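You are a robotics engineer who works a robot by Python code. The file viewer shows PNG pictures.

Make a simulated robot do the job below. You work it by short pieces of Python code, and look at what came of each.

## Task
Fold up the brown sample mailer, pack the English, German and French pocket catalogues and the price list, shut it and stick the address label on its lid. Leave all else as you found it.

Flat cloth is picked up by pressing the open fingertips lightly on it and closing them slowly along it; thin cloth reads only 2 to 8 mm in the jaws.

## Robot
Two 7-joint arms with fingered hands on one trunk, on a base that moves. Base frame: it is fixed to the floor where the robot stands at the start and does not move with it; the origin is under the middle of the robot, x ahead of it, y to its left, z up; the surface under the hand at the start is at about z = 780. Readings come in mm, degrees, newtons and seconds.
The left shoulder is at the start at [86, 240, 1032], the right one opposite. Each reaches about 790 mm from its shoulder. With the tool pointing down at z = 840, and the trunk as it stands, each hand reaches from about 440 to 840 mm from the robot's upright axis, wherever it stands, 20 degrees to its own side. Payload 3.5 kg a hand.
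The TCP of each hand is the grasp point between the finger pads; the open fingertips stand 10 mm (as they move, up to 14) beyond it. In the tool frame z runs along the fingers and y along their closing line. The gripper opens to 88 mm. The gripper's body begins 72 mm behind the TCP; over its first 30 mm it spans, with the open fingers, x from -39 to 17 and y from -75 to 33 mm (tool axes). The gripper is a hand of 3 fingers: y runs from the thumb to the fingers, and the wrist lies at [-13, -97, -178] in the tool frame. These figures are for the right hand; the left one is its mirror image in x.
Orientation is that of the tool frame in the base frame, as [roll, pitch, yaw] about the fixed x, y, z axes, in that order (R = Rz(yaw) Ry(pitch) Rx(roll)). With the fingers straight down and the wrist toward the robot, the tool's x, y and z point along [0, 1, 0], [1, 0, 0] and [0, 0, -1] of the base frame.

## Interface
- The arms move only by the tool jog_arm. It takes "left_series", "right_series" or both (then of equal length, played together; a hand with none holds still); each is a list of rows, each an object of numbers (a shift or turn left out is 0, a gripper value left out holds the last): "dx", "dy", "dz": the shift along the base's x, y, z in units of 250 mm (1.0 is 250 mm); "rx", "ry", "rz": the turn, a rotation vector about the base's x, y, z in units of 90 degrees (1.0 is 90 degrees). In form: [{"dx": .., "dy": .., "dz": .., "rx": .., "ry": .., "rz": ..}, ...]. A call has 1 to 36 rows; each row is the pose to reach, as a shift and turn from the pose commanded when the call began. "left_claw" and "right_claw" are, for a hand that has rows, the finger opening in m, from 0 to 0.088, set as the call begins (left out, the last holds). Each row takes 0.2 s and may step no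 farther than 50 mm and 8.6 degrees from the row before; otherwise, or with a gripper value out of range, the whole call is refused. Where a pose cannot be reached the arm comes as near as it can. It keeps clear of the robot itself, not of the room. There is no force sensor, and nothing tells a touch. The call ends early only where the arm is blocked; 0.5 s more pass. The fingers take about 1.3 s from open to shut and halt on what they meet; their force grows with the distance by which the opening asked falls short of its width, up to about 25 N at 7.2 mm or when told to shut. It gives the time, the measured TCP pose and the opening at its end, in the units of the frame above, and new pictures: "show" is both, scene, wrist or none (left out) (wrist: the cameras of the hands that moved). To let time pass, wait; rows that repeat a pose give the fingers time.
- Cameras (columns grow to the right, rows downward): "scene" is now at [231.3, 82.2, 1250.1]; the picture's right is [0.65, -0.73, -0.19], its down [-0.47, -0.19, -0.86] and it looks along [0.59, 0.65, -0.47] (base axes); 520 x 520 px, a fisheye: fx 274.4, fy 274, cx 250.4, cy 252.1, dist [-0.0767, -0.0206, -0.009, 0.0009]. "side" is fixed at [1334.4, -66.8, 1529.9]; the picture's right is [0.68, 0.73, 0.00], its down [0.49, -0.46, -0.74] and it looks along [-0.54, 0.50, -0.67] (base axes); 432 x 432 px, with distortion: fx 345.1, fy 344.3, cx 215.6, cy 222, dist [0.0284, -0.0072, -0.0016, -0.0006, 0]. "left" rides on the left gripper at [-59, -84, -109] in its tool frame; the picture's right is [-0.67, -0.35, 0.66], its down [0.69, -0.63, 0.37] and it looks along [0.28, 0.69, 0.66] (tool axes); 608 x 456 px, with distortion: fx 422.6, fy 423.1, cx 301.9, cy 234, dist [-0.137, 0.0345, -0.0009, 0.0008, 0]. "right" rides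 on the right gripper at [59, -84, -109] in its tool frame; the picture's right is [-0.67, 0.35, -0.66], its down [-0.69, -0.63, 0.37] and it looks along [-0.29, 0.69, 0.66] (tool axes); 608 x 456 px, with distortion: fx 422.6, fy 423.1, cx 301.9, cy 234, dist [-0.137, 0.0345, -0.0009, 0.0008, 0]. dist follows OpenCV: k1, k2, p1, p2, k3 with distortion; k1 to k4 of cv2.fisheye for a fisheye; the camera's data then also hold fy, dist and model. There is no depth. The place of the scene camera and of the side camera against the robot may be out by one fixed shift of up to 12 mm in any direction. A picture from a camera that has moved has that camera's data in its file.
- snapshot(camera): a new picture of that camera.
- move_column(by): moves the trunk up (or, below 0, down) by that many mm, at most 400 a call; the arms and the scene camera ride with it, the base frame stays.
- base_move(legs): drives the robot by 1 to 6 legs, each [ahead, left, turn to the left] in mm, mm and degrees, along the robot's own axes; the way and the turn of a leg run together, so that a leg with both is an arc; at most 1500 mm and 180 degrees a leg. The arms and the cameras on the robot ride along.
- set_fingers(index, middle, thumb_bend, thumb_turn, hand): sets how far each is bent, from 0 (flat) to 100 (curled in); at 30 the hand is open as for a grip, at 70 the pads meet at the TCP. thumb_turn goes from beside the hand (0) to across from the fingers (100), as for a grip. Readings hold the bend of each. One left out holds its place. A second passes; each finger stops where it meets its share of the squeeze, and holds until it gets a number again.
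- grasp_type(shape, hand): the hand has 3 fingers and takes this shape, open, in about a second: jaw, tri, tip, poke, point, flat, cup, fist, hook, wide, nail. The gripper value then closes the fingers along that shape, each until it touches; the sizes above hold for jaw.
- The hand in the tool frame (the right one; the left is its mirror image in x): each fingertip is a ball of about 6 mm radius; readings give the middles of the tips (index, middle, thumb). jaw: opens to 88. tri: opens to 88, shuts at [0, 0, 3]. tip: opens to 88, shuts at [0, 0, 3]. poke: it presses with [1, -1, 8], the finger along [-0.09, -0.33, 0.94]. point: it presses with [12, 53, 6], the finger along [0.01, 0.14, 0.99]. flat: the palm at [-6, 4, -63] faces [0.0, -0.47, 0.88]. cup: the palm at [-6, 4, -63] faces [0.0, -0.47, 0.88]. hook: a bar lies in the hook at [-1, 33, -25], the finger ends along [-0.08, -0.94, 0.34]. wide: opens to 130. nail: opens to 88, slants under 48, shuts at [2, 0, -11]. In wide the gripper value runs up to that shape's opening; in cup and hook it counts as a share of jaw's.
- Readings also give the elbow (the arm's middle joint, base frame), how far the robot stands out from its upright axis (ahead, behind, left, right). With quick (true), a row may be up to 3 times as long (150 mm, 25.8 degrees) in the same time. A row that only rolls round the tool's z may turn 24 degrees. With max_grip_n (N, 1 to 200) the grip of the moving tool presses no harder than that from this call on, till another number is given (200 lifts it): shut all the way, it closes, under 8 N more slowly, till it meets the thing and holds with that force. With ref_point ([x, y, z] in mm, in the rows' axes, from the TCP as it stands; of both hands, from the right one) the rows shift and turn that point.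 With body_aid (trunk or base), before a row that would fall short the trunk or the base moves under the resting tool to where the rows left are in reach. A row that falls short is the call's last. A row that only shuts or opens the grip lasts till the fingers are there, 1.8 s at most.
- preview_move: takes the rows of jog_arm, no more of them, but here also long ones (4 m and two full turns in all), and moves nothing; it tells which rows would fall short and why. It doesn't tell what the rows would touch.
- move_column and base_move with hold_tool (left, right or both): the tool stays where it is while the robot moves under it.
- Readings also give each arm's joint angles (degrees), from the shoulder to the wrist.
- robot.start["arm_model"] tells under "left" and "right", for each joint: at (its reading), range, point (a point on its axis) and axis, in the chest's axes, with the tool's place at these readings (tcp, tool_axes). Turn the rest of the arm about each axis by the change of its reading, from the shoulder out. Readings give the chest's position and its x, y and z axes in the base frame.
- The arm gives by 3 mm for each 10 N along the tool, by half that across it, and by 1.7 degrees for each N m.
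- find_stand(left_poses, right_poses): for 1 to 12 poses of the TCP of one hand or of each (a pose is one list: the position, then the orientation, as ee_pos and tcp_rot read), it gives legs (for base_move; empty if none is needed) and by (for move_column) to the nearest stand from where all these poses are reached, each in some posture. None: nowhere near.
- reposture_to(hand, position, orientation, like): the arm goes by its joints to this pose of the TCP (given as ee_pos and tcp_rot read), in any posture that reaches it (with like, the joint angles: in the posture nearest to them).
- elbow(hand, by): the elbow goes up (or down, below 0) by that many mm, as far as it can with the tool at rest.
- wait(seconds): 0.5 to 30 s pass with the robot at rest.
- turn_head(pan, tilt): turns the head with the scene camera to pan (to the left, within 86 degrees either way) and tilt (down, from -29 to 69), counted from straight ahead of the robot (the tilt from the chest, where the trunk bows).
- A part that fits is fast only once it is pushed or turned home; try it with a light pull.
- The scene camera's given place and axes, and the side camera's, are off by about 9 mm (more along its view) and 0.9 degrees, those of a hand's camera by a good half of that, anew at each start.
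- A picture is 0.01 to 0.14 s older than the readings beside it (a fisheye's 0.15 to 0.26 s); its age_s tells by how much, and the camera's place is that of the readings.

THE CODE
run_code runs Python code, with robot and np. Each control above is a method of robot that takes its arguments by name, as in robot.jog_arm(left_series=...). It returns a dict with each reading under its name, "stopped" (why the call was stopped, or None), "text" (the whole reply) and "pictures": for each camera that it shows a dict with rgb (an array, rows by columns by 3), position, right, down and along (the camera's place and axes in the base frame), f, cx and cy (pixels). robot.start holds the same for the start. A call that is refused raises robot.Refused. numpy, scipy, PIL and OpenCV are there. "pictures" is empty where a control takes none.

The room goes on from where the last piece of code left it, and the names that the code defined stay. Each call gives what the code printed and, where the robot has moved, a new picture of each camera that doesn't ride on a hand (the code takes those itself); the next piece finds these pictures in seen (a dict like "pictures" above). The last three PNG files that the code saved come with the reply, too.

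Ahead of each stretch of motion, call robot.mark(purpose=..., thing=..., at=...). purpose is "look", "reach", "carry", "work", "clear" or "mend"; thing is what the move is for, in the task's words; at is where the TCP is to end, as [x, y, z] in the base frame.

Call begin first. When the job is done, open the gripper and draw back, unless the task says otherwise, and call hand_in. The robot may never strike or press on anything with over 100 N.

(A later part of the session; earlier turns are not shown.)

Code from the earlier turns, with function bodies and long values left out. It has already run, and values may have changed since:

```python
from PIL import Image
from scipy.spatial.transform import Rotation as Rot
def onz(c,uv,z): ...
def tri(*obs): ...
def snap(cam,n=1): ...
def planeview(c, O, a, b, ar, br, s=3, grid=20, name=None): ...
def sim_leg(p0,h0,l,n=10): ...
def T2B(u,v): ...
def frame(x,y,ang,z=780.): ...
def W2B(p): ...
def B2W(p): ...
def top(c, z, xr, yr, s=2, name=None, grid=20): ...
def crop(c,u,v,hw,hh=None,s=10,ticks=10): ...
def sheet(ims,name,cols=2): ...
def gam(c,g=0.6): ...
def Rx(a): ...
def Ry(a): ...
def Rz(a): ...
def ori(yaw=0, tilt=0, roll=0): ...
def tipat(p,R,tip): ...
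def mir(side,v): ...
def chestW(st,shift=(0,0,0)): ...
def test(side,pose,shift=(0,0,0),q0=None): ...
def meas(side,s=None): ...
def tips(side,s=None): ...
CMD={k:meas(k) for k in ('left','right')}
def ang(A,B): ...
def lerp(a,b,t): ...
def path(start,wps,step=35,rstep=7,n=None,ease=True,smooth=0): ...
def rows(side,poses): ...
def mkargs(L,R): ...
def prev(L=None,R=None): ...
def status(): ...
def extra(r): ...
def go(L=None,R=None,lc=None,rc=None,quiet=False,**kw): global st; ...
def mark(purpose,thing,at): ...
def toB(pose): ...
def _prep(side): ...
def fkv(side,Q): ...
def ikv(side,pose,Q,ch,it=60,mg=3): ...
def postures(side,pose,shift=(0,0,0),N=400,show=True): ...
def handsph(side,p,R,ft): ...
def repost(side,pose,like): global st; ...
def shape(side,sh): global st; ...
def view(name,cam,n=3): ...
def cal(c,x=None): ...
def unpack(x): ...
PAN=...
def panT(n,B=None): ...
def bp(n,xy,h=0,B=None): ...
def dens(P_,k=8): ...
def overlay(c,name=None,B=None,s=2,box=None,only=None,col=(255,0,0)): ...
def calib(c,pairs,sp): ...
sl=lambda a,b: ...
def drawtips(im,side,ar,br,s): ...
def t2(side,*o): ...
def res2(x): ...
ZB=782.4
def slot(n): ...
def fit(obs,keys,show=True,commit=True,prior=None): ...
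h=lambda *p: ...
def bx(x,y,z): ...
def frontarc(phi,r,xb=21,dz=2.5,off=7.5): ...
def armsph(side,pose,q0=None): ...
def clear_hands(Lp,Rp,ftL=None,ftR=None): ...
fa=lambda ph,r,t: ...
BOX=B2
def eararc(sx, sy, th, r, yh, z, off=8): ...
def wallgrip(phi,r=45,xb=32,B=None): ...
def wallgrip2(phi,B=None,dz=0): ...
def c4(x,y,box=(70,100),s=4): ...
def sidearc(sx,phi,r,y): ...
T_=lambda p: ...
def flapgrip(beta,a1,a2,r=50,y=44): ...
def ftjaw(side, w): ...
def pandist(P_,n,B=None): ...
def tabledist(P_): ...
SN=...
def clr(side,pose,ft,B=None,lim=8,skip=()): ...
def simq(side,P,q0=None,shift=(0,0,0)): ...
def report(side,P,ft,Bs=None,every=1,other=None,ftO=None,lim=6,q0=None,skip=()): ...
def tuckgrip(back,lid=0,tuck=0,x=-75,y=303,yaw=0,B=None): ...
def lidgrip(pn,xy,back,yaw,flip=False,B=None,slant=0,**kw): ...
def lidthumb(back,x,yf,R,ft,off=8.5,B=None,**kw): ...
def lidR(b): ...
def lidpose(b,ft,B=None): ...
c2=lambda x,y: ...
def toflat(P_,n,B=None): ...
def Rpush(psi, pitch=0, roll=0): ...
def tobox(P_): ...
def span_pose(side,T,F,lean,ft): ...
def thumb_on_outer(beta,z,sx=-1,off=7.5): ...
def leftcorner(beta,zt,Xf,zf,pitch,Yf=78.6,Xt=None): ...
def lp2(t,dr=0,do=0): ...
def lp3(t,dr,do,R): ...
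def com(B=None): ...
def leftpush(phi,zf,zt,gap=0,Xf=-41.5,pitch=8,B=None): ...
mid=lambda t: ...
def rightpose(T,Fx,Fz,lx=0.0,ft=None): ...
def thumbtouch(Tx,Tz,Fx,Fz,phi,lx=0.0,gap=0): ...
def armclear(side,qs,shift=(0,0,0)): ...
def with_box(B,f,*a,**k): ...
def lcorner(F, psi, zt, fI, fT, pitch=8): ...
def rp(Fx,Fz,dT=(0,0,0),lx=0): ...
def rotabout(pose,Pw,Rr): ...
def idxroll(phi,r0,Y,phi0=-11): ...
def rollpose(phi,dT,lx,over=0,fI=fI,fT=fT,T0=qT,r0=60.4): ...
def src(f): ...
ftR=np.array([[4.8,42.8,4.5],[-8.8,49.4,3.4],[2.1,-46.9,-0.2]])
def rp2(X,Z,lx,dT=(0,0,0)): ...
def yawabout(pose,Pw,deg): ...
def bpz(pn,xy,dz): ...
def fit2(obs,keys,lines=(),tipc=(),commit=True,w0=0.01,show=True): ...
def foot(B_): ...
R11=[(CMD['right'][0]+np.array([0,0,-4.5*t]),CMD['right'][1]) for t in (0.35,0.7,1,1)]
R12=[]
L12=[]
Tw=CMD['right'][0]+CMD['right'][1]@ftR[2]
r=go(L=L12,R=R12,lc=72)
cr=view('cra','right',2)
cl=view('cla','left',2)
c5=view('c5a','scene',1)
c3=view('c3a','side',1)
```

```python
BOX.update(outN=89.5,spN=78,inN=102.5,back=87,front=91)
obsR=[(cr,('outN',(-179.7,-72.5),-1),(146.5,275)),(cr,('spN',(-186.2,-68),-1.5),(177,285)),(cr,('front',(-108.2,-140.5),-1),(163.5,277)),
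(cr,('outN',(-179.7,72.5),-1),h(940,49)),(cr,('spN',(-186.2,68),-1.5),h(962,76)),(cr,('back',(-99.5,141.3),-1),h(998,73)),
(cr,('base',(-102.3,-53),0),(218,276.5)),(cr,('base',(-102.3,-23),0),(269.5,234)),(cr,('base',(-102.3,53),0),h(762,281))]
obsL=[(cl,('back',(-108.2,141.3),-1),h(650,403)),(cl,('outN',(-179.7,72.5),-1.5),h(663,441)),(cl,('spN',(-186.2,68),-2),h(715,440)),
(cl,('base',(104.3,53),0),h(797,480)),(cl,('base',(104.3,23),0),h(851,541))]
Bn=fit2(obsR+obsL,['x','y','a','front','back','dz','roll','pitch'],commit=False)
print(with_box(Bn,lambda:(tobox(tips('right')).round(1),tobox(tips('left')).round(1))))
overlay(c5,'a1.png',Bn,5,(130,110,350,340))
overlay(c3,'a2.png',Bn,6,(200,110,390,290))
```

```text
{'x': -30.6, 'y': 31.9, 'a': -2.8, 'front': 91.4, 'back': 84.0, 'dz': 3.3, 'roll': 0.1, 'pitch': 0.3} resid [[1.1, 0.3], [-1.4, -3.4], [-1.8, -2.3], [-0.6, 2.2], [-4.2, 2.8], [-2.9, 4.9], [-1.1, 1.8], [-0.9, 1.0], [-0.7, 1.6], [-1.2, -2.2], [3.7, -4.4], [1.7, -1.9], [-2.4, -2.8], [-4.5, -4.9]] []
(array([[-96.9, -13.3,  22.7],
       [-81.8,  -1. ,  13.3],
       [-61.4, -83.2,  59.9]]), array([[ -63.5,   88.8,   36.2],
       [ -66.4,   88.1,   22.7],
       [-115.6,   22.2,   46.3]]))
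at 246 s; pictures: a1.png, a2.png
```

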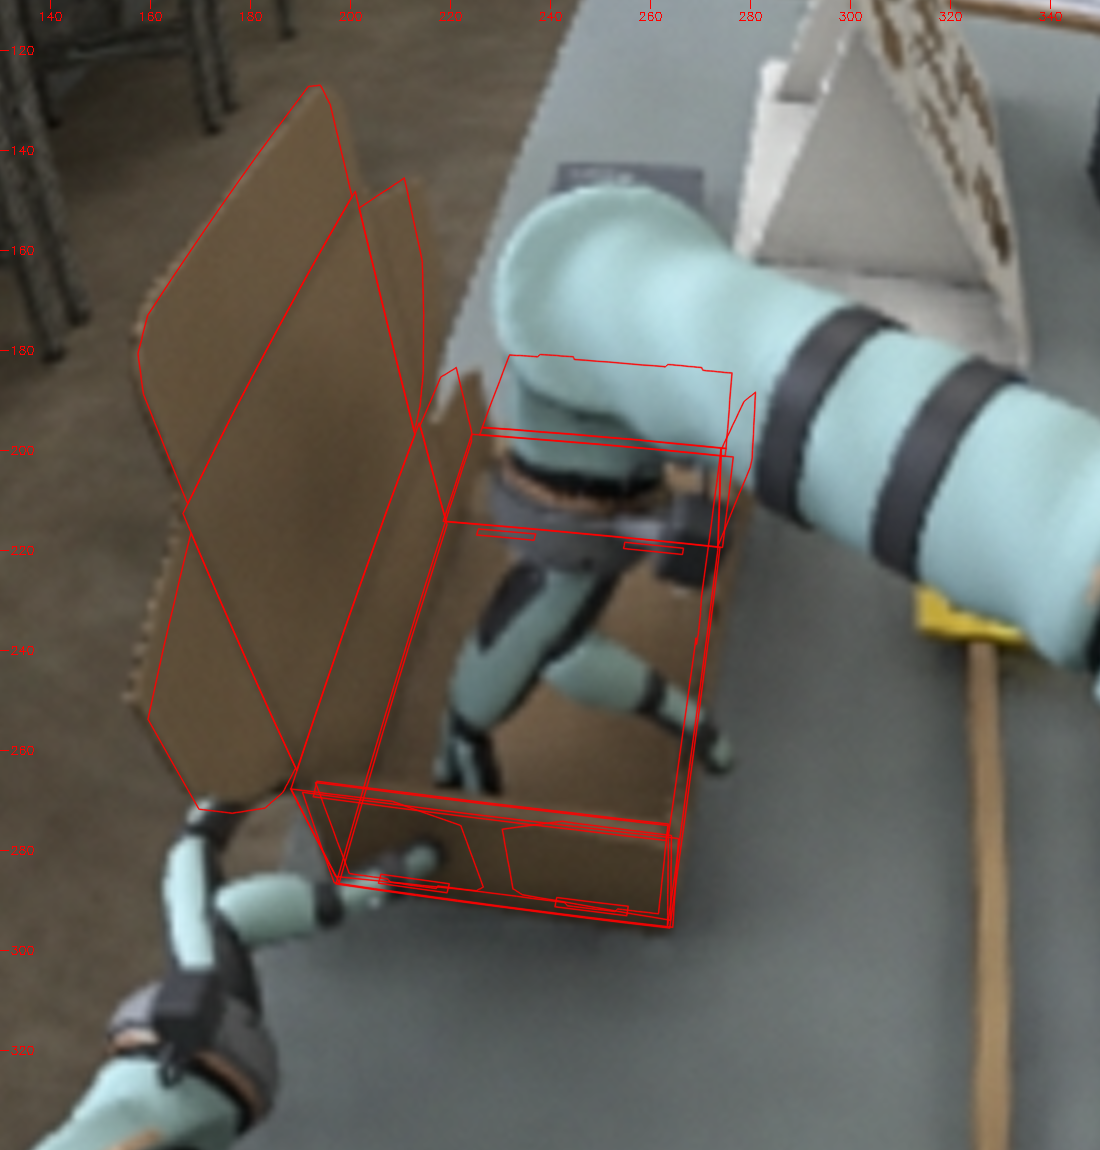

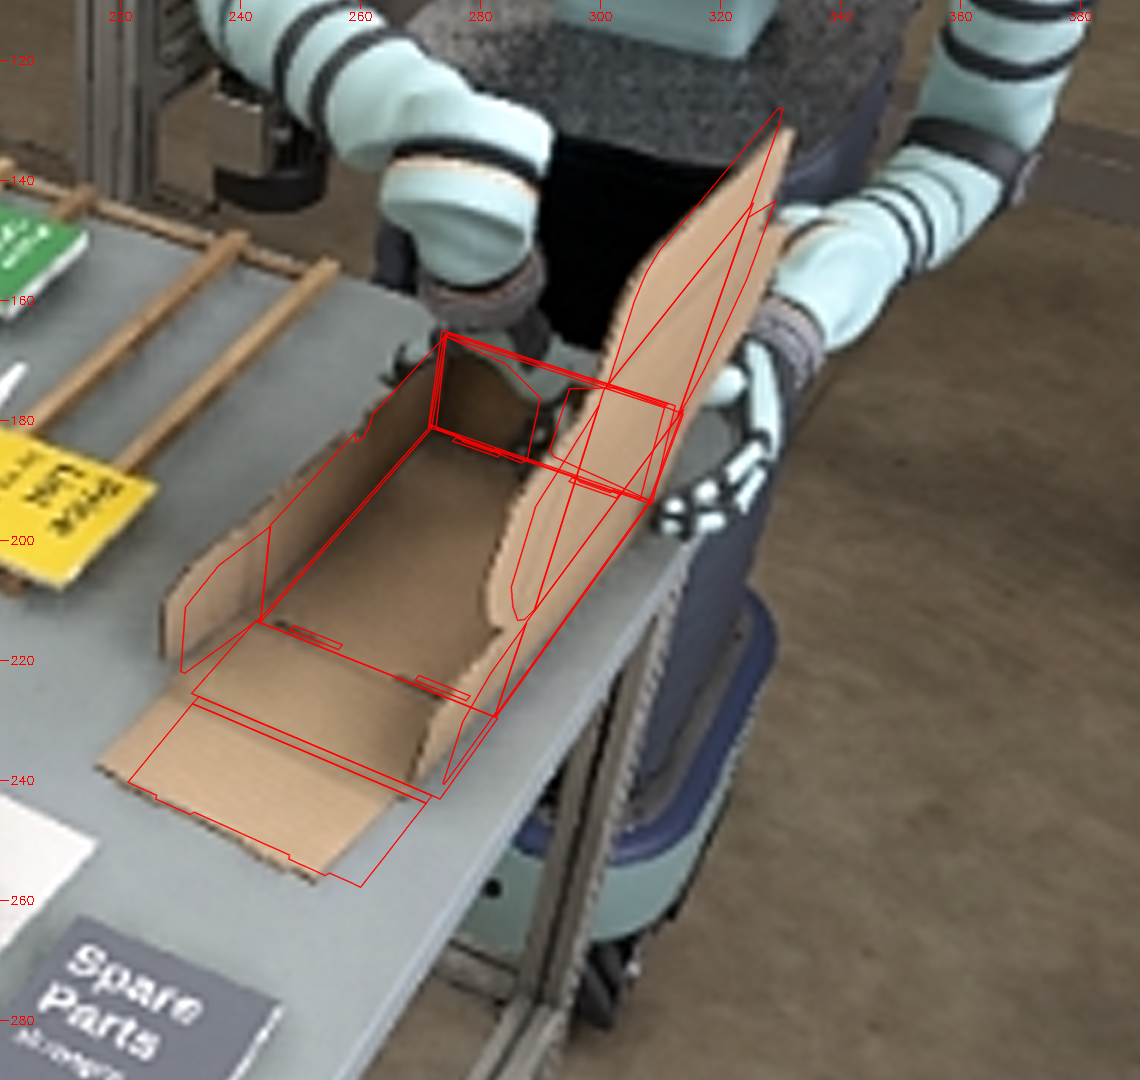

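```python
BOX.update(Bn); BOX.update(a=-4.5,x=-31,y=29,dz=0,roll=0,pitch=0,back=85)
fL=ftjaw('left',72); fL50=ftjaw('left',50)
pL,RL=CMD['left']
G=(bx(-107,-12,50),ori(BOX['a'],0))
Gup=(G[0]+[0,0,42],G[1])
w1=(pL+np.array([-52,6,3]),RL)
w2=(np.array([-205,62,838.]),lerp((pL,RL),G,0.22)[1])
w3=(np.array([-190,30,868.]),lerp((pL,RL),G,0.6)[1])
LW=path(CMD['left'],[w1,w2,w3,Gup],step=28,rstep=7.5,smooth=0.7)
pR,RR_=CMD['right']
# hover for the ears: right of the box's later place
Hov=(np.array([-130,-215,915.]),ori(60,25))
v1=(pR+np.array([16,-2,14]),RR_); v2=(pR+np.array([24,-14,72]),RR_)
RW=path(CMD['right'],[v1,v2,(np.array([-100,-110,925.]),lerp((pR,RR_),Hov,0.5)[1]),Hov],step=30,rstep=7.5,smooth=0.7,n=len(LW))
print(len(LW))
report('left',LW,fL,other=RW,ftO=ftR,lim=8)
report('right',RW,ftR,other=LW,ftO=fL,lim=8)
```

```text
17
0 [-132.   96.  822.] [] hands 36.0 [ -9.   0. -13. 121.  -5. -29. 110.] err 0
1 [-157.   99.  824.] [] hands 70.0 [-14.   1. -14. 125.  -6. -28. 110.] err 0
2 [-176.   94.  827.] [] hands 94.0 [-17.   3. -16. 128.  -6. -30. 108.] err 0
3 [-188.   82.  831.] [] hands 101.0 [-17.   7. -19. 132.  -5. -36. 106.] err 0
4 [-198.   69.  836.] [] hands 106.0 [-16.  10. -22. 135.  -3. -44. 104.] err 0
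5 [-203.   60.  841.] [] hands 109.0 [-13.  12. -24. 138.   0. -52. 102.] err 0
6 [-201.   53.  846.] [] hands 111.0 [ -9.  14. -25. 140.   6. -62. 100.] err 0
7 [-198.   47.  852.] [] hands 113.0 [ -9.   2. -20. 141.  14. -70.  81.] err 0
8 [-195.   41.  857.] [] hands 116.0 [-11. -20. -14. 141.  20. -78.  53.] err 1
9 [-192.   35.  863.] [] hands 119.0 [ -6. -20. -15. 141.  19. -88.  53.] err 2
10 [-188.   31.  867.] [] hands 123.0 [ -1. -20. -15. 141.  20. -97.  54.] err 0
11 [-180.   29.  869.] [] hands 131.0 [   5.  -20.  -14.  139.   21. -105.   53.] err 0
12 [-171.   28.  870.] [] hands 141.0 [  11.  -20.  -12.  136.   22. -112.   52.] err 0
13 [-162.   27.  872.] [] hands 152.0 [  16.  -20.  -11.  133.   23. -118.   50.] err 0
14 [-152.   27.  873.] [] hands 161.0 [  21.  -20.  -10.  129.   23. -124.   49.] err 0
15 [-143.   26.  874.] [] hands 162.0 [  25.  -20.  -10.  126.   23. -128.   47.] err 0
16 [-139.   25.  874.] [] hands 163.0 [  27.  -20.   -9.  124.   23. -130.   45.] err 0
0 [-103.   -8.  829.] ['front:t_tip:5'] hands 36.0 [  84.    7.  -59.   46.  121. -113.   -4.] err 0
1 [-95. -11. 848.] [] hands 70.0 [  87.    8.  -58.   45.  123. -116.   -4.] err 0
2 [-91. -15. 869.] [] hands 94.0 [  88.    9.  -58.   46.  126. -118.   -1.] err 0
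3 [-89. -22. 887.] [] hands 101.0 [  89.   11.  -57.   48.  129. -121.    1.] err 0
4 [-89. -33. 898.] [] hands 106.0 [  87.   17.  -56.   59.  128. -117.    4.] err 0
5 [-91. -47. 903.] [] hands 109.0 [  83.   23.  -54.   69.  125. -112.    6.] err 0
6 [-93. -62. 908.] [] hands 111.0 [  80.   28.  -51.   77.  123. -108.    8.] err 0
7 [-95. -76. 913.] [] hands 113.0 [  76.   33.  -48.   84.  120. -104.    9.] err 0
8 [-97. -91. 918.] [] hands 116.0 [  72.   37.  -45.   91.  117. -100.   10.] err 0
9 [-100. -106.  923.] [] hands 119.0 [ 67.  41. -41.  97. 114. -95.  10.] err 0
10 [-103. -122.  924.] [] hands 123.0 [ 62.  44. -37. 102. 111. -91.   9.] err 0
11 [-108. -139.  922.] [] hands 131.0 [ 56.  47. -33. 108. 107. -86.   8.] err 0
12 [-113. -156.  921.] [] hands 141.0 [ 49.  50. -28. 112. 105. -81.   7.] err 0
13 [-118. -173.  919.] [] hands 152.0 [ 42.  52. -23. 116. 102. -76.   5.] err 0
14 [-123. -190.  917.] [] hands 161.0 [ 35.  53. -17. 119. 100. -71.   2.] err 0
15 [-128. -207.  916.] [] hands 162.0 [ 28.  53. -12. 121.  98. -66.  -2.] err 0
16 [-130. -215.  915.] [] hands 163.0 [ 24.  52.  -9. 122.  98. -64.  -4.] err 0
at 246 s; pictures: none, as the robot has not moved
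```

```python
w1=(pL+np.array([-52,6,3]),RL)
w2=(np.array([-186,66,836.]),lerp((pL,RL),G,0.12)[1])
w3=(np.array([-172,38,872.]),lerp((pL,RL),G,0.42)[1])
w4=(np.array([-146,28,880.]),lerp((pL,RL),G,0.8)[1])
LW=path(CMD['left'],[w1,w2,w3,w4,Gup],step=26,rstep=7.8,smooth=0.7)
RW=path(CMD['right'],[v1,v2,(np.array([-100,-110,925.]),lerp((pR,RR_),Hov,0.5)[1]),Hov],step=30,rstep=7.5,smooth=0.7,n=len(LW))
print(len(LW))
report('left',LW,fL,other=RW,ftO=ftR,lim=12)
prev(L=LW,R=RW)
```

```text
16
0 [-131.   96.  822.] ['back:i_tip:10', 'ebN:t_tip:11', 'outN:t_tip:10'] hands 36.0 [ -9.   0. -13. 121.  -5. -29. 110.] err 0
1 [-156.   99.  824.] ['back:i_tip:10', 'ebN:i_tip:11'] hands 70.0 [-14.   1. -14. 125.  -6. -28. 110.] err 0
2 [-175.   89.  828.] ['back:i_tip:7', 'ebN:i_tip:7', 'outN:i_tip:7'] hands 92.0 [-17.   2. -16. 128.  -6. -30. 108.] err 0
3 [-183.   71.  836.] ['ebN:i_tip:10', 'outN:i_tip:8'] hands 91.0 [-16.   5. -20. 132.  -5. -39. 106.] err 0
4 [-183.   59.  844.] ['ebN:i_tip:7', 'outN:i_tip:5', 'spN:i_tip:7', 'inN:i_tip:11', 'dN:i_pip:10'] hands 90.0 [-12.   8. -22. 135.  -1. -49. 104.] err 0
5 [-179.   52.  854.] ['ebN:i_tip:3', 'outN:i_tip:2', 'spN:i_tip:2', 'inN:i_tip:6', 'dN:i_pip:7'] hands 91.0 [ -7.  10. -23. 137.   5. -60. 102.] err 0
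6 [-176.   45.  863.] ['ebN:m_tip:1', 'outN:m_tip:-1', 'spN:m_tip:-1', 'inN:m_tip:3', 'dN:m1:9'] hands 92.0 [ -1.  11. -23. 139.  11. -71.  99.] err 0
7 [-172.   39.  871.] ['ebN:m_tip:11', 'outN:m_tip:8', 'spN:m_tip:6', 'inN:m_tip:7', 'dN:m_mc:7'] hands 95.0 [  4.  11. -23. 140.  18. -82.  97.] err 0
8 [-167.   36.  874.] ['spN:m_tip:10', 'inN:m_tip:11'] hands 102.0 [  9.  12. -22. 139.  24. -92.  94.] err 0
9 [-161.   34.  875.] [] hands 112.0 [  14.   11.  -22.  138.   30. -101.   92.] err 0
10 [-156.   32.  877.] [] hands 123.0 [  19.   10.  -21.  136.   35. -110.   90.] err 0
11 [-151.   30.  879.] [] hands 135.0 [  23.    9.  -21.  134.   40. -118.   88.] err 0
12 [-146.   28.  879.] [] hands 148.0 [  27.    8.  -21.  131.   45. -126.   86.] err 0
13 [-143.   27.  878.] [] hands 155.0 [  30.    7.  -21.  129.   48. -132.   84.] err 0
14 [-140.   26.  875.] [] hands 160.0 [  33.    6.  -21.  126.   51. -139.   82.] err 0
15 [-139.   25.  874.] [] hands 163.0 [  34.    5.  -22.  124.   53. -142.   81.] err 0
every row is in reach
left fingertips at the last pose, as now bent (base frame): [[784.0, 782.0, 873.0], [798.0, 785.0, 873.0], [770.0, 866.0, 874.0]]
right fingertips at the last pose, as now bent (base frame): [[592.0, 742.0, 928.0], [598.0, 726.0, 933.0], [511.0, 755.0, 893.0]]
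at 248 s; pictures: scene, side
```

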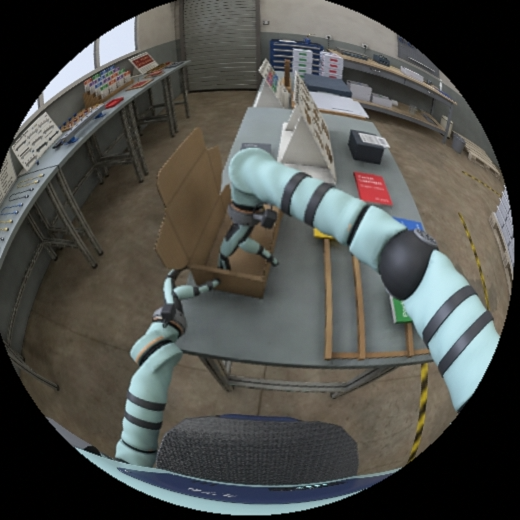

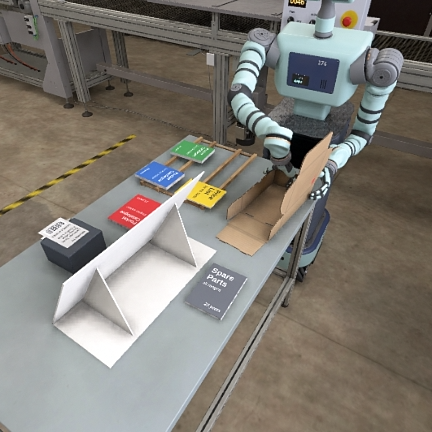

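```python
w1=(pL+np.array([-58,8,3]),RL)
w2=(np.array([-196,66,838.]),lerp((pL,RL),G,0.10)[1])
w3=(np.array([-184,36,880.]),lerp((pL,RL),G,0.34)[1])
w4=(np.array([-150,27,884.]),lerp((pL,RL),G,0.75)[1])
LW=path(CMD['left'],[w1,w2,w3,w4,Gup],step=26,rstep=7.8,smooth=0.6)
RW=path(CMD['right'],[v1,v2,(np.array([-100,-110,925.]),lerp((pR,RR_),Hov,0.5)[1]),Hov],step=30,rstep=7.5,smooth=0.7,n=len(LW))
print(len(LW))
report('left',LW,fL,other=RW,ftO=ftR,lim=12)
r=robot.preview_move(**mkargs(LW,RW)); print(r['text'])
```

```text
17
0 [-131.   96.  822.] ['back:i_tip:10', 'ebN:t_tip:11', 'outN:t_tip:10'] hands 35.0 [ -9.   0. -12. 121.  -5. -29. 110.] err 0
1 [-156.  100.  823.] ['back:i_tip:11'] hands 69.0 [-14.   1. -14. 125.  -6. -28. 110.] err 0
2 [-177.   97.  826.] [] hands 95.0 [-18.   2. -15. 128.  -7. -27. 109.] err 0
3 [-189.   78.  834.] [] hands 101.0 [-19.   3. -19. 131.  -7. -33. 107.] err 0
4 [-194.   62.  844.] [] hands 98.0 [-17.   5. -22. 135.  -5. -42. 105.] err 0
5 [-191.   53.  857.] ['dN:i_pip:12'] hands 94.0 [-12.   7. -24. 138.  -0. -53. 103.] err 0
6 [-187.   43.  870.] [] hands 90.0 [ -6.   8. -24. 141.   6. -66. 100.] err 0
7 [-182.   36.  879.] [] hands 90.0 [-11. -20. -15. 141.  17. -73.  61.] err 1
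8 [-176.   34.  881.] [] hands 96.0 [ -5. -20. -14. 141.  19. -83.  60.] err 0
9 [-170.   32.  882.] [] hands 104.0 [  1. -20. -12. 140.  20. -92.  59.] err 0
10 [-164.   31.  882.] [] hands 113.0 [   6.  -20.  -11.  138.   22. -100.   58.] err 0
11 [-157.   29.  883.] [] hands 123.0 [  12.  -20.  -10.  136.   23. -108.   56.] err 0
12 [-151.   27.  884.] [] hands 135.0 [  16.  -20.   -9.  134.   24. -115.   55.] err 0
13 [-147.   27.  882.] [] hands 149.0 [  20.  -20.   -9.  131.   24. -120.   52.] err 0
14 [-144.   26.  879.] [] hands 156.0 [  23.  -20.   -9.  128.   24. -125.   50.] err 0
15 [-140.   26.  876.] [] hands 160.0 [  26.  -19.   -9.  125.   24. -129.   48.] err 0
16 [-139.   25.  874.] [] hands 163.0 [  27.  -19.  -10.  124.   24. -131.   46.] err 0
every row is in reach
left fingertips at the last pose, as now bent (base frame): [[784.0, 782.0, 873.0], [798.0, 785.0, 873.0], [771.0, 865.0, 873.0]]
right fingertips at the last pose, as now bent (base frame): [[592.0, 742.0, 927.0], [598.0, 726.0, 933.0], [511.0, 755.0, 893.0]]
at 250 s; pictures: scene, side
```

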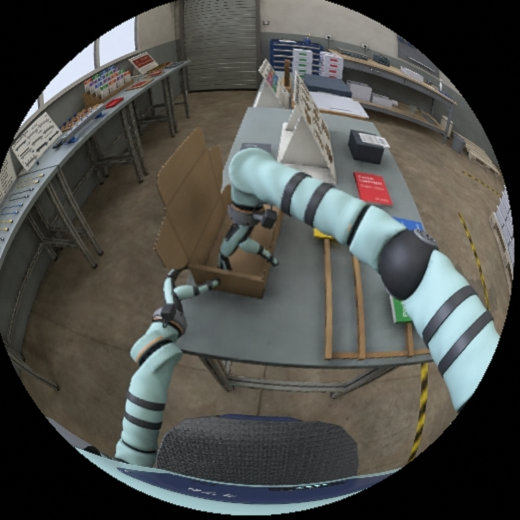

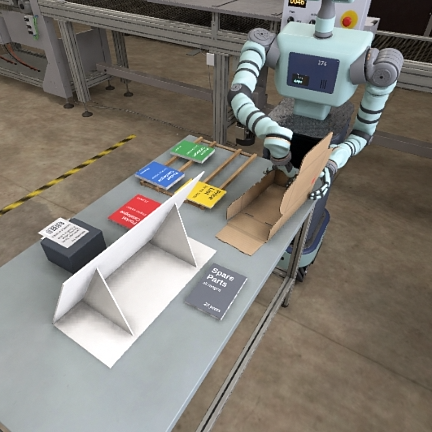

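```python
w3=(np.array([-181,36,880.]),lerp((pL,RL),G,0.32)[1])
LW=path(CMD['left'],[w1,w2,w3,w4,Gup],step=26,rstep=7.8,smooth=0.6,n=17)
mark('reach','finished side wall of the mailer',Gup[0])
r=go(L=LW,R=RW)
cr=view('cra','right',2); cl=view('cla','left',2); c5=view('c5a','scene',2); c3=view('c3a','side',2)
overlay(c5,'a1.png',None,5,(130,110,350,340))
overlay(c3,'a2.png',None,6,(200,110,390,290))
overlay(cl,'a3.png',None,2)
```

```text
>> left joints allow a turn about the tool's z of: [170.0, -30.0]
  >> right joints allow a turn about the tool's z of: [100.0, -250.0]
left tcp [-140.4   23.5  875.8] off [-1.8 -2.   1.4] ang 0.3 w 72.7 q [  38.   12.  -26.  125.   60. -144.   91.] elbow [-367.  209.  858.]
    tips [[-98.6, 15.5, 873.1], [-97.4, 29.2, 873.0], [-183.4, 25.8, 872.2]] tool [[-4.6, 42.3, 2.9], [9.2, 42.4, 3.0], [-1.1, -43.1, 3.4]] [37.0, 37.0, 37.0, 98.0]
right tcp [-130.4 -215.   914. ] off [-0.4  0.  -1. ] ang 0.1 w 80.0 q [ 24.  51.  -8. 123.  98. -66.  -3.] elbow [-420. -519.  929.]
    tips [[-113.6, -175.6, 930.5], [-99.6, -179.3, 931.7], [-152.7, -254.2, 891.5]] tool [[5.2, 45.5, 2.9], [-8.8, 49.4, 3.4], [-0.3, -50.4, 1.4]] [33.0, 30.0, 36.0, 98.0]
at 256 s; pictures: scene, side, a1.png, a2.png, a3.png
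```

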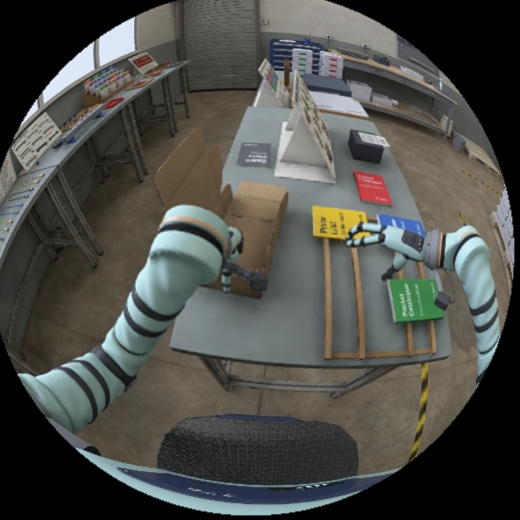

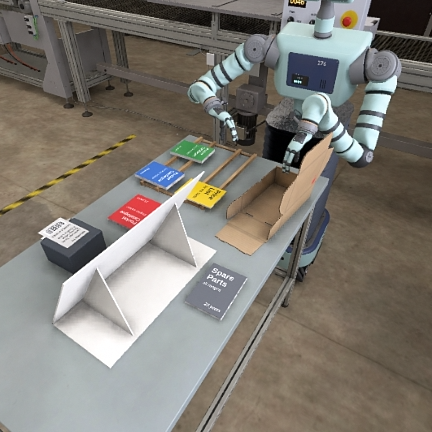

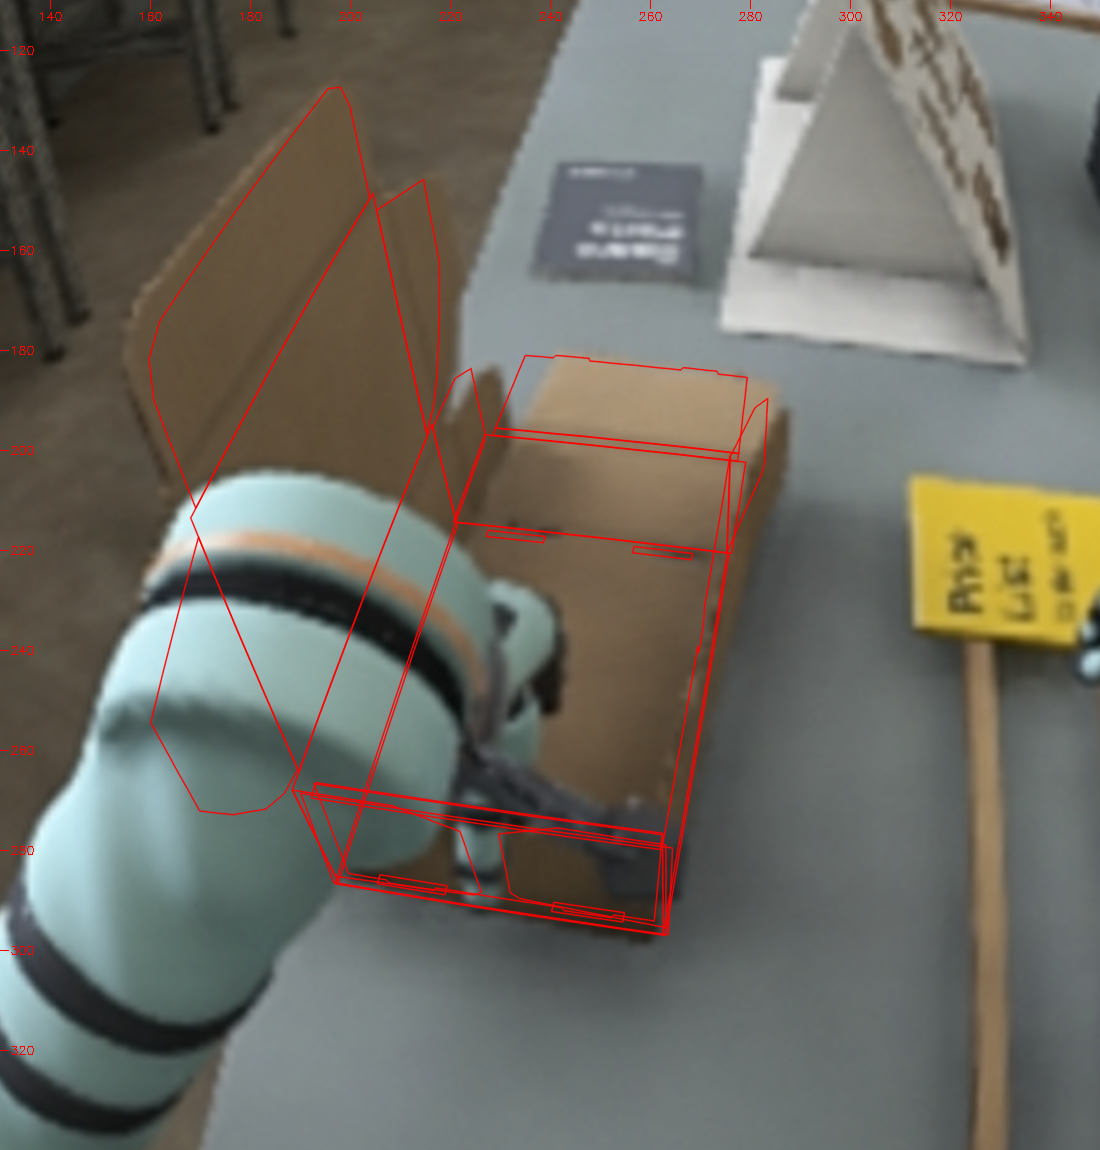

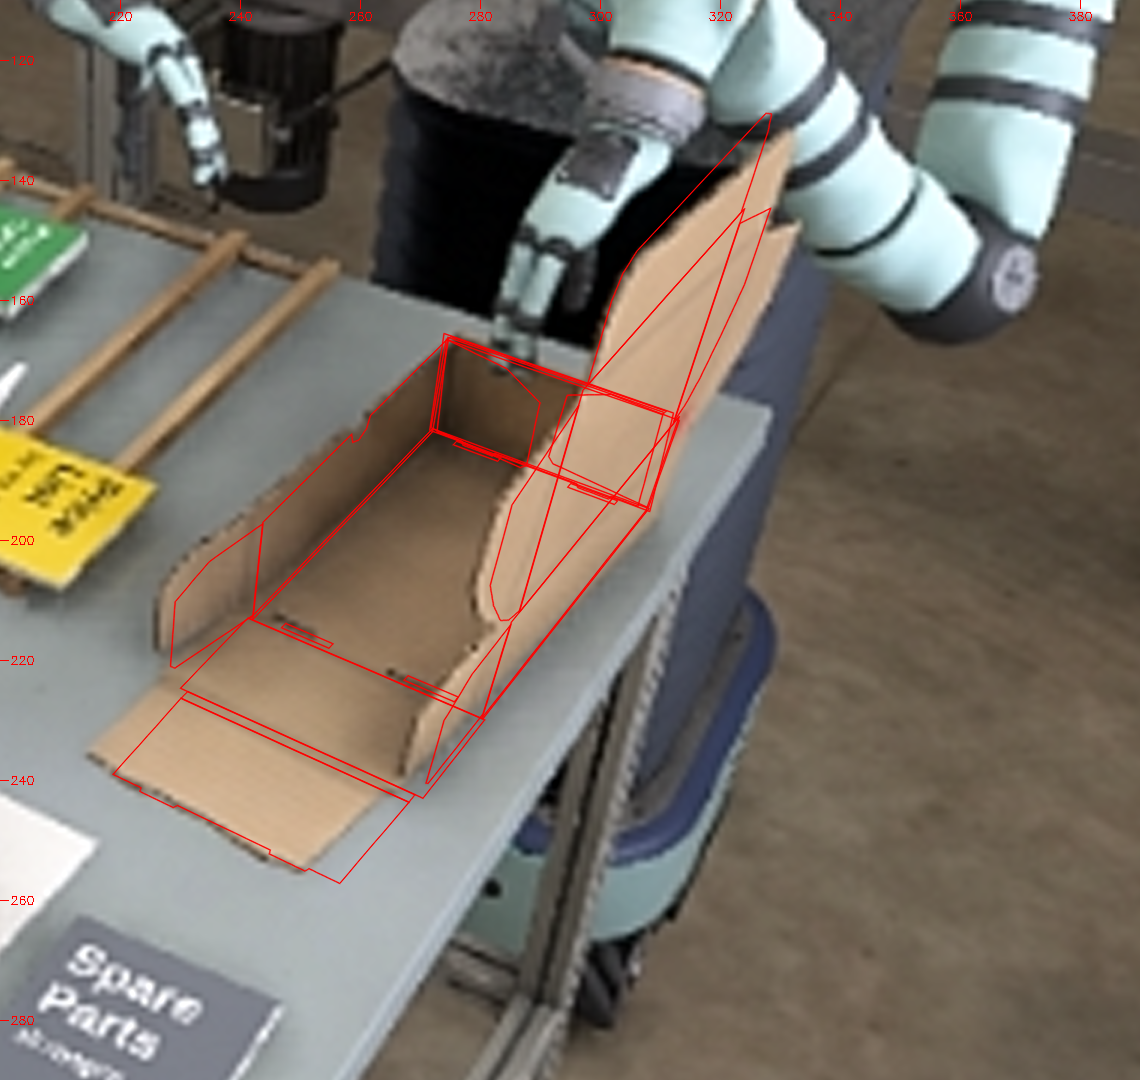

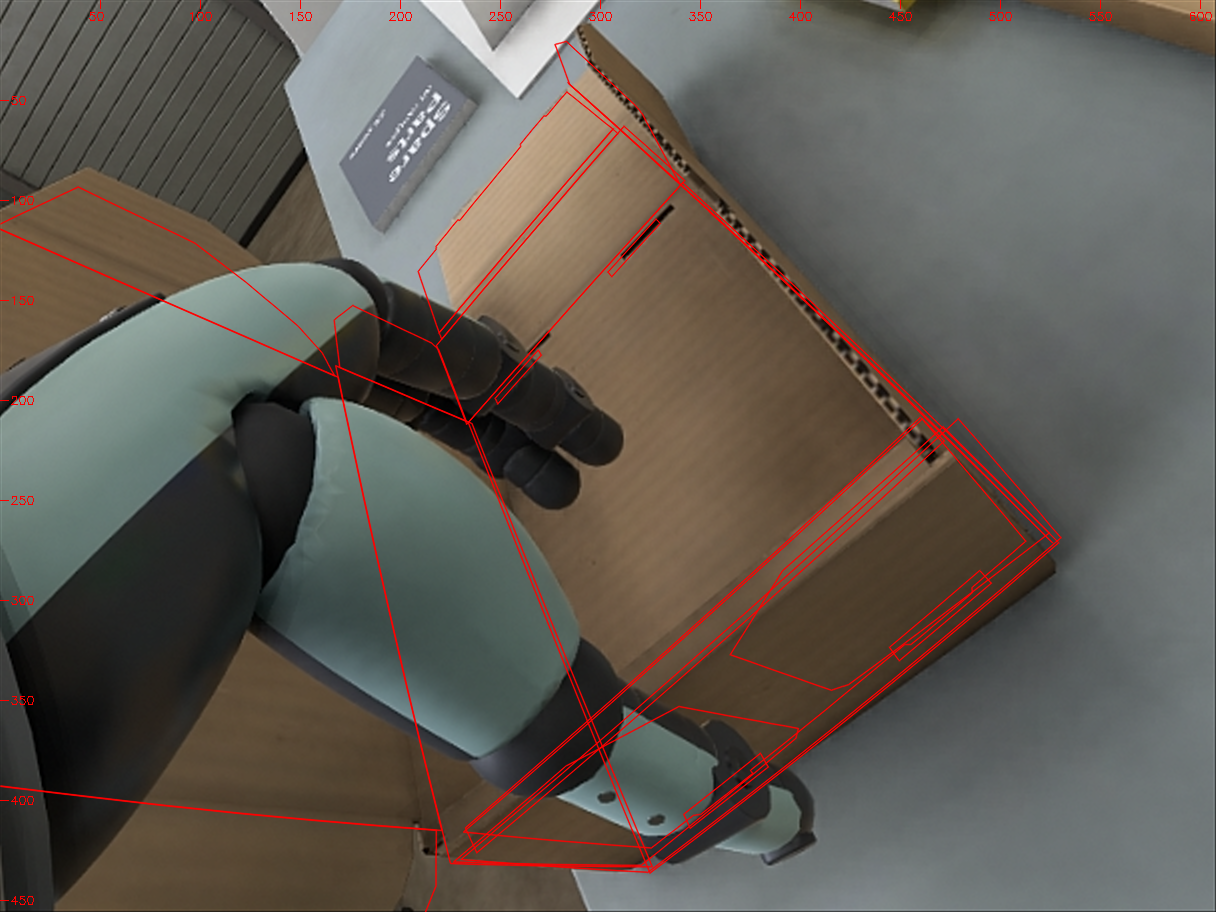

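```python
S5=lambda *p:(130+p[0]/5,110+p[1]/5)
S3=lambda *p:(200+p[0]/6,110+p[1]/6)
obs=[(cl,('outN',(-109.7,-72.5),-2),h(1056,570)),(cl,('outN',(-179.7,-72.5),-1),h(953,453)),(cl,('base',(104.3,-53),0),h(672,208)),(cl,('base',(104.3,-23),0),h(622,258)),(cl,('base',(104.3,23),0),h(548,334)),
(cl,('outN',(-179.7,72.5),-1),h(449,860)),(cl,('back',(-108.2,141.3),-1),h(424,853)),(cl,('efF',(174.7,-124),-1),h(578,28)),
(c5,('inF',(254.2,66),0),S5(557,353)),(c5,('inF',(254.2,-66),0),S5(777,383)),(c5,('outN',(-109.7,-72.5),-2),S5(657,938)),(c5,('tuck',(-95,280.8),0),S5(168,492)),
(c3,('inF',(254.2,-66),0),S3(88,753)),(c3,('inF',(254.2,66),0),S3(303,872)),(c3,('dN',(-160,252),0),S3(796,225)),(c3,('tuck',(-90,339),0),S3(792,132))]
fit2(obs,['x','y','a','back','lid','front','efF'])
overlay(cl,'a3.png',None,2)
print(com())
```

```text
{'x': -30.4, 'y': 27.3, 'a': -8.0, 'back': 83.7, 'lid': -0.9, 'front': 101.3, 'efF': -14.1} resid [[1.5, -0.9], [-0.7, 0.5], [0.7, 0.4], [0.4, 1.3], [0.9, 1.1], [-2.7, -3.5], [1.6, 1.9], [0.0, 0.0], [-0.4, 0.0], [-0.3, 0.3], [-0.8, 1.3], [0.2, 0.1], [0.2, 0.6], [0.1, 0.2], [-0.5, -0.5], [0.7, -0.4]] []
(array([10.4, 28.6, 62.3]), 169406.2196392822)
at 256 s; pictures: a3.png
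```

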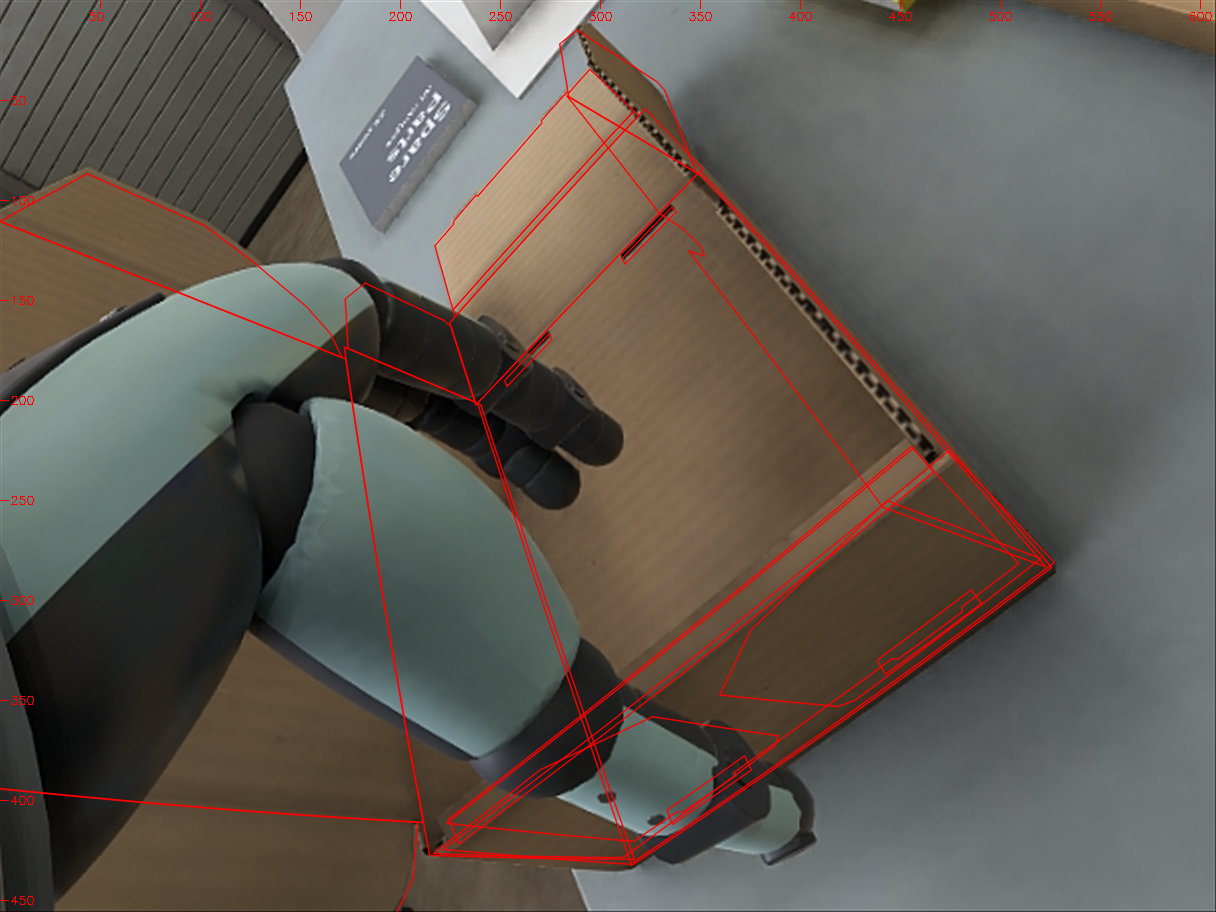

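```python
BOX['front']=90.5; fit2(obs,['x','y','a','back','lid','efF'])
print(tobox(tips('left')).round(1))
def boxfrom(T):
    """BOX pose entries from a 4x4 of the base panel"""
    a,p,r_=Rot.from_matrix(T[:3,:3]).as_euler('ZYX',degrees=True)
    return dict(x=T[0,3],y=T[1,3],dz=T[2,3]-ZB,a=a,pitch=p,roll=r_)
def pose2T(p): T=np.eye(4); T[:3,:3]=p[1]; T[:3,3]=p[0]; return T
def T2pose(T): return (T[:3,3].copy(),T[:3,:3].copy())
def edgeT(ex,ey,a,tilt,lift=0):
    """box resting on its left bottom edge (middle at ex,ey), tilted so that its open side is up"""
    R=Rz(a)@Ry(-tilt); T=np.eye(4); T[:3,:3]=R; T[:3,3]=np.array([ex,ey,780.3+lift])-R@np.array([-110.2,0,-2.1]); return T
G=(bx(-106.8,-12,50),ori(BOX['a'],0))
GT=np.linalg.inv(panT('base'))@pose2T(G)
e0=bx(-110.2,0,-2.1); print(e0)
fG=ftjaw('left',8)
def carry(T): return T2pose(T@GT), dict(BOX,**boxfrom(T))
Lt=[carry(edgeT(e0[0],e0[1],BOX['a'],t)) for t in (2,5,8,10,11)]
ss=np.r_[np.cumsum([0.5]+[1]*11+[0.5])]/12
Lc=[carry(edgeT(e0[0]+(-120-e0[0])*s_,e0[1]+(123-e0[1])*s_**1.0,BOX['a']+(-90-BOX['a'])*s_,11,3*np.sin(np.pi*s_)**0.5 if s_<1 else 0)) for s_ in ss]
P=[G]+[a for a,b in Lt]+[a for a,b in Lc]; Bs=[dict(BOX)]+[b for a,b in Lt]+[b for a,b in Lc]
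report('left',P,fG,Bs,lim=10,skip=('outN','inN','efN','ebN','spN'))
for b in Bs[5::2]:
    print(bp('inF',np.array([[254,-66],[254,66]]),-2,b).round().tolist(), bp('base',np.array([[109,-71],[0,-71]]),-2,b).round().tolist(),bp('efF',np.array([[174.7,-78]]),-1,b).round().tolist())
print(armclear('left',simq('left',P)))
```

```text
{'x': -30.4, 'y': 27.3, 'a': -8.0, 'back': 83.7, 'lid': -0.9, 'efF': -5.2} resid [[1.5, -1.0], [-0.8, 0.4], [0.6, 0.4], [0.4, 1.3], [0.9, 1.1], [-2.7, -3.6], [1.6, 1.9], [1.1, 1.0], [-0.4, 0.0], [-0.3, 0.3], [-0.7, 1.2], [0.2, 0.1], [0.2, 0.6], [0.1, 0.2], [-0.5, -0.5], [0.7, -0.3]] []
[[ -65.8  -21.2   90.7]
 [ -66.6   -7.4   90.6]
 [-151.3  -22.8   89.8]]
[-139.5   42.6  780.3]
0 [-138.   30.  832.] [] hands 166.0 [  35.   21.  -31.  122.   53. -124.   82.] err 0
1 [-140.   31.  832.] [] hands 170.0 [  35.   22.  -32.  124.   51. -121.   82.] err 0
2 [-142.   31.  832.] [] hands 176.0 [  33.   23.  -34.  126.   46. -117.   81.] err 0
3 [-145.   31.  832.] [] hands 183.0 [  32.   25.  -36.  128.   41. -114.   81.] err 0
4 [-147.   32.  832.] [] hands 186.0 [  31.   26.  -37.  129.   38. -111.   81.] err 0
5 [-148.   32.  832.] [] hands 187.0 [  31.   26.  -38.  129.   37. -110.   81.] err 0
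6 [-148.   36.  833.] [] hands 190.0 [  31.   29.  -37.  130.   39. -106.   78.] err 0
7 [-147.   43.  834.] [] hands 197.0 [ 31.  35. -36. 130.  43. -97.  71.] err 0
8 [-147.   51.  834.] [] hands 205.0 [ 32.  41. -35. 130.  47. -88.  63.] err 0
9 [-146.   59.  835.] [] hands 212.0 [ 32.  46. -35. 129.  52. -79.  54.] err 0
10 [-145.   68.  835.] [] hands 219.0 [ 33.  50. -34. 127.  58. -71.  43.] err 0
11 [-144.   76.  835.] [] hands 225.0 [ 34.  55. -34. 125.  66. -64.  32.] err 0
12 [-142.   84.  835.] [] hands 232.0 [ 35.  58. -35. 122.  75. -58.  19.] err 0
13 [-141.   92.  835.] [] hands 240.0 [ 37.  61. -37. 118.  86. -55.   5.] err 0
14 [-139.  101.  835.] [] hands 247.0 [ 39.  62. -37. 114.  98. -55.  -9.] err 0
15 [-137.  109.  834.] [] hands 255.0 [ 40.  62. -37. 110. 109. -59. -21.] err 0
16 [-135.  117.  834.] [] hands 263.0 [ 42.  62. -37. 105. 119. -65. -31.] err 0
17 [-133.  126.  833.] [] hands 272.0 [ 44.  60. -38. 101. 126. -72. -38.] err 0
18 [-132.  130.  832.] [] hands 276.0 [ 45.  60. -38.  98. 130. -76. -41.] err 0
[[205.0, -73.0, 850.0], [224.0, 58.0, 850.0]] [[64.0, -58.0, 822.0], [-42.0, -43.0, 801.0]] [[125.0, -73.0, 842.0]]
[[182.0, -122.0, 852.0], [223.0, 3.0, 852.0]] [[45.0, -82.0, 824.0], [-57.0, -49.0, 803.0]] [[103.0, -108.0, 844.0]]
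[[135.0, -179.0, 853.0], [204.0, -67.0, 853.0]] [[11.0, -108.0, 825.0], [-80.0, -51.0, 804.0]] [[61.0, -146.0, 845.0]]
[[72.0, -222.0, 853.0], [167.0, -130.0, 853.0]] [[-31.0, -124.0, 825.0], [-106.0, -47.0, 804.0]] [[9.0, -173.0, 845.0]]
[[-1.0, -248.0, 853.0], [112.0, -181.0, 853.0]] [[-78.0, -128.0, 825.0], [-133.0, -36.0, 804.0]] [[-52.0, -185.0, 845.0]]
[[-82.0, -255.0, 852.0], [44.0, -216.0, 852.0]] [[-129.0, -120.0, 825.0], [-160.0, -18.0, 804.0]] [[-116.0, -182.0, 845.0]]
[[-165.0, -241.0, 851.0], [-34.0, -233.0, 851.0]] [[-179.0, -99.0, 823.0], [-185.0, 7.0, 803.0]] [[-181.0, -162.0, 843.0]]
[ 75.  78.  83.  86.  88.  89.  96. 109. 120. 129. 136. 140. 144. 149. 154. 160. 165. 169. 170.]
at 256 s; pictures: none, as the robot has not moved
```

```python
offL=np.array([1.5,1.8,-1.2])
addo=lambda P,o:[(p[0]+o,p[1]) for p in P]
mark('reach','finished side wall of the mailer',G[0])
r=go(L=addo(path(CMD['left'],[G],n=4),offL),lc=30,quiet=True)
mark('carry','mailer',Lt[-1][0][0])
r=go(L=addo([G,G]+[a for a,b in Lt],offL),lc=0)
BOXflat=dict(BOX); BOX.update(Lt[-1][1])
cl=view('cla','left',2); c5=view('c5a','scene',2); c3=view('c3a','side',2)
overlay(c5,'a1.png',None,5,(130,110,350,340))
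overlay(c3,'a2.png',None,6,(200,110,390,290))
overlay(cl,'a3.png',None,2)
```

```text
>> left joints allow a turn about the tool's z of: [310.0, -50.0]
  >> left joints allow a turn about the tool's z of: [310.0, -50.0]
left tcp [-147.    31.8  832.5] off [-0.8 -1.7  1.6] ang 0.3 w 1.7 q [  30.   26.  -38.  130.   36. -110.   81.] elbow [-401.  285.  855.]
    tips [[-139.9, 25.6, 829.2], [-137.8, 37.5, 831.3], [-153.9, 32.2, 829.0]] tool [[-5.1, 7.1, 4.8], [6.9, 8.0, 2.8], [-0.5, -7.4, 2.1]] [67.0, 68.0, 67.0, 100.0]
right tcp [-130.3 -214.6  914.1] off [-0.3  0.4 -0.9] ang 0.2 w 80.0 q [ 24.  51.  -8. 123.  98. -66.  -3.] elbow [-420. -519.  929.]
    tips [[-112.4, -173.2, 931.4], [-99.6, -178.9, 931.7], [-152.7, -253.8, 891.7]] tool [[5.1, 47.9, 3.1], [-8.8, 49.4, 3.4], [-0.3, -50.4, 1.4]] [31.0, 30.0, 36.0, 97.0]
at 261 s; pictures: scene, side, a1.png, a2.png, a3.png
```

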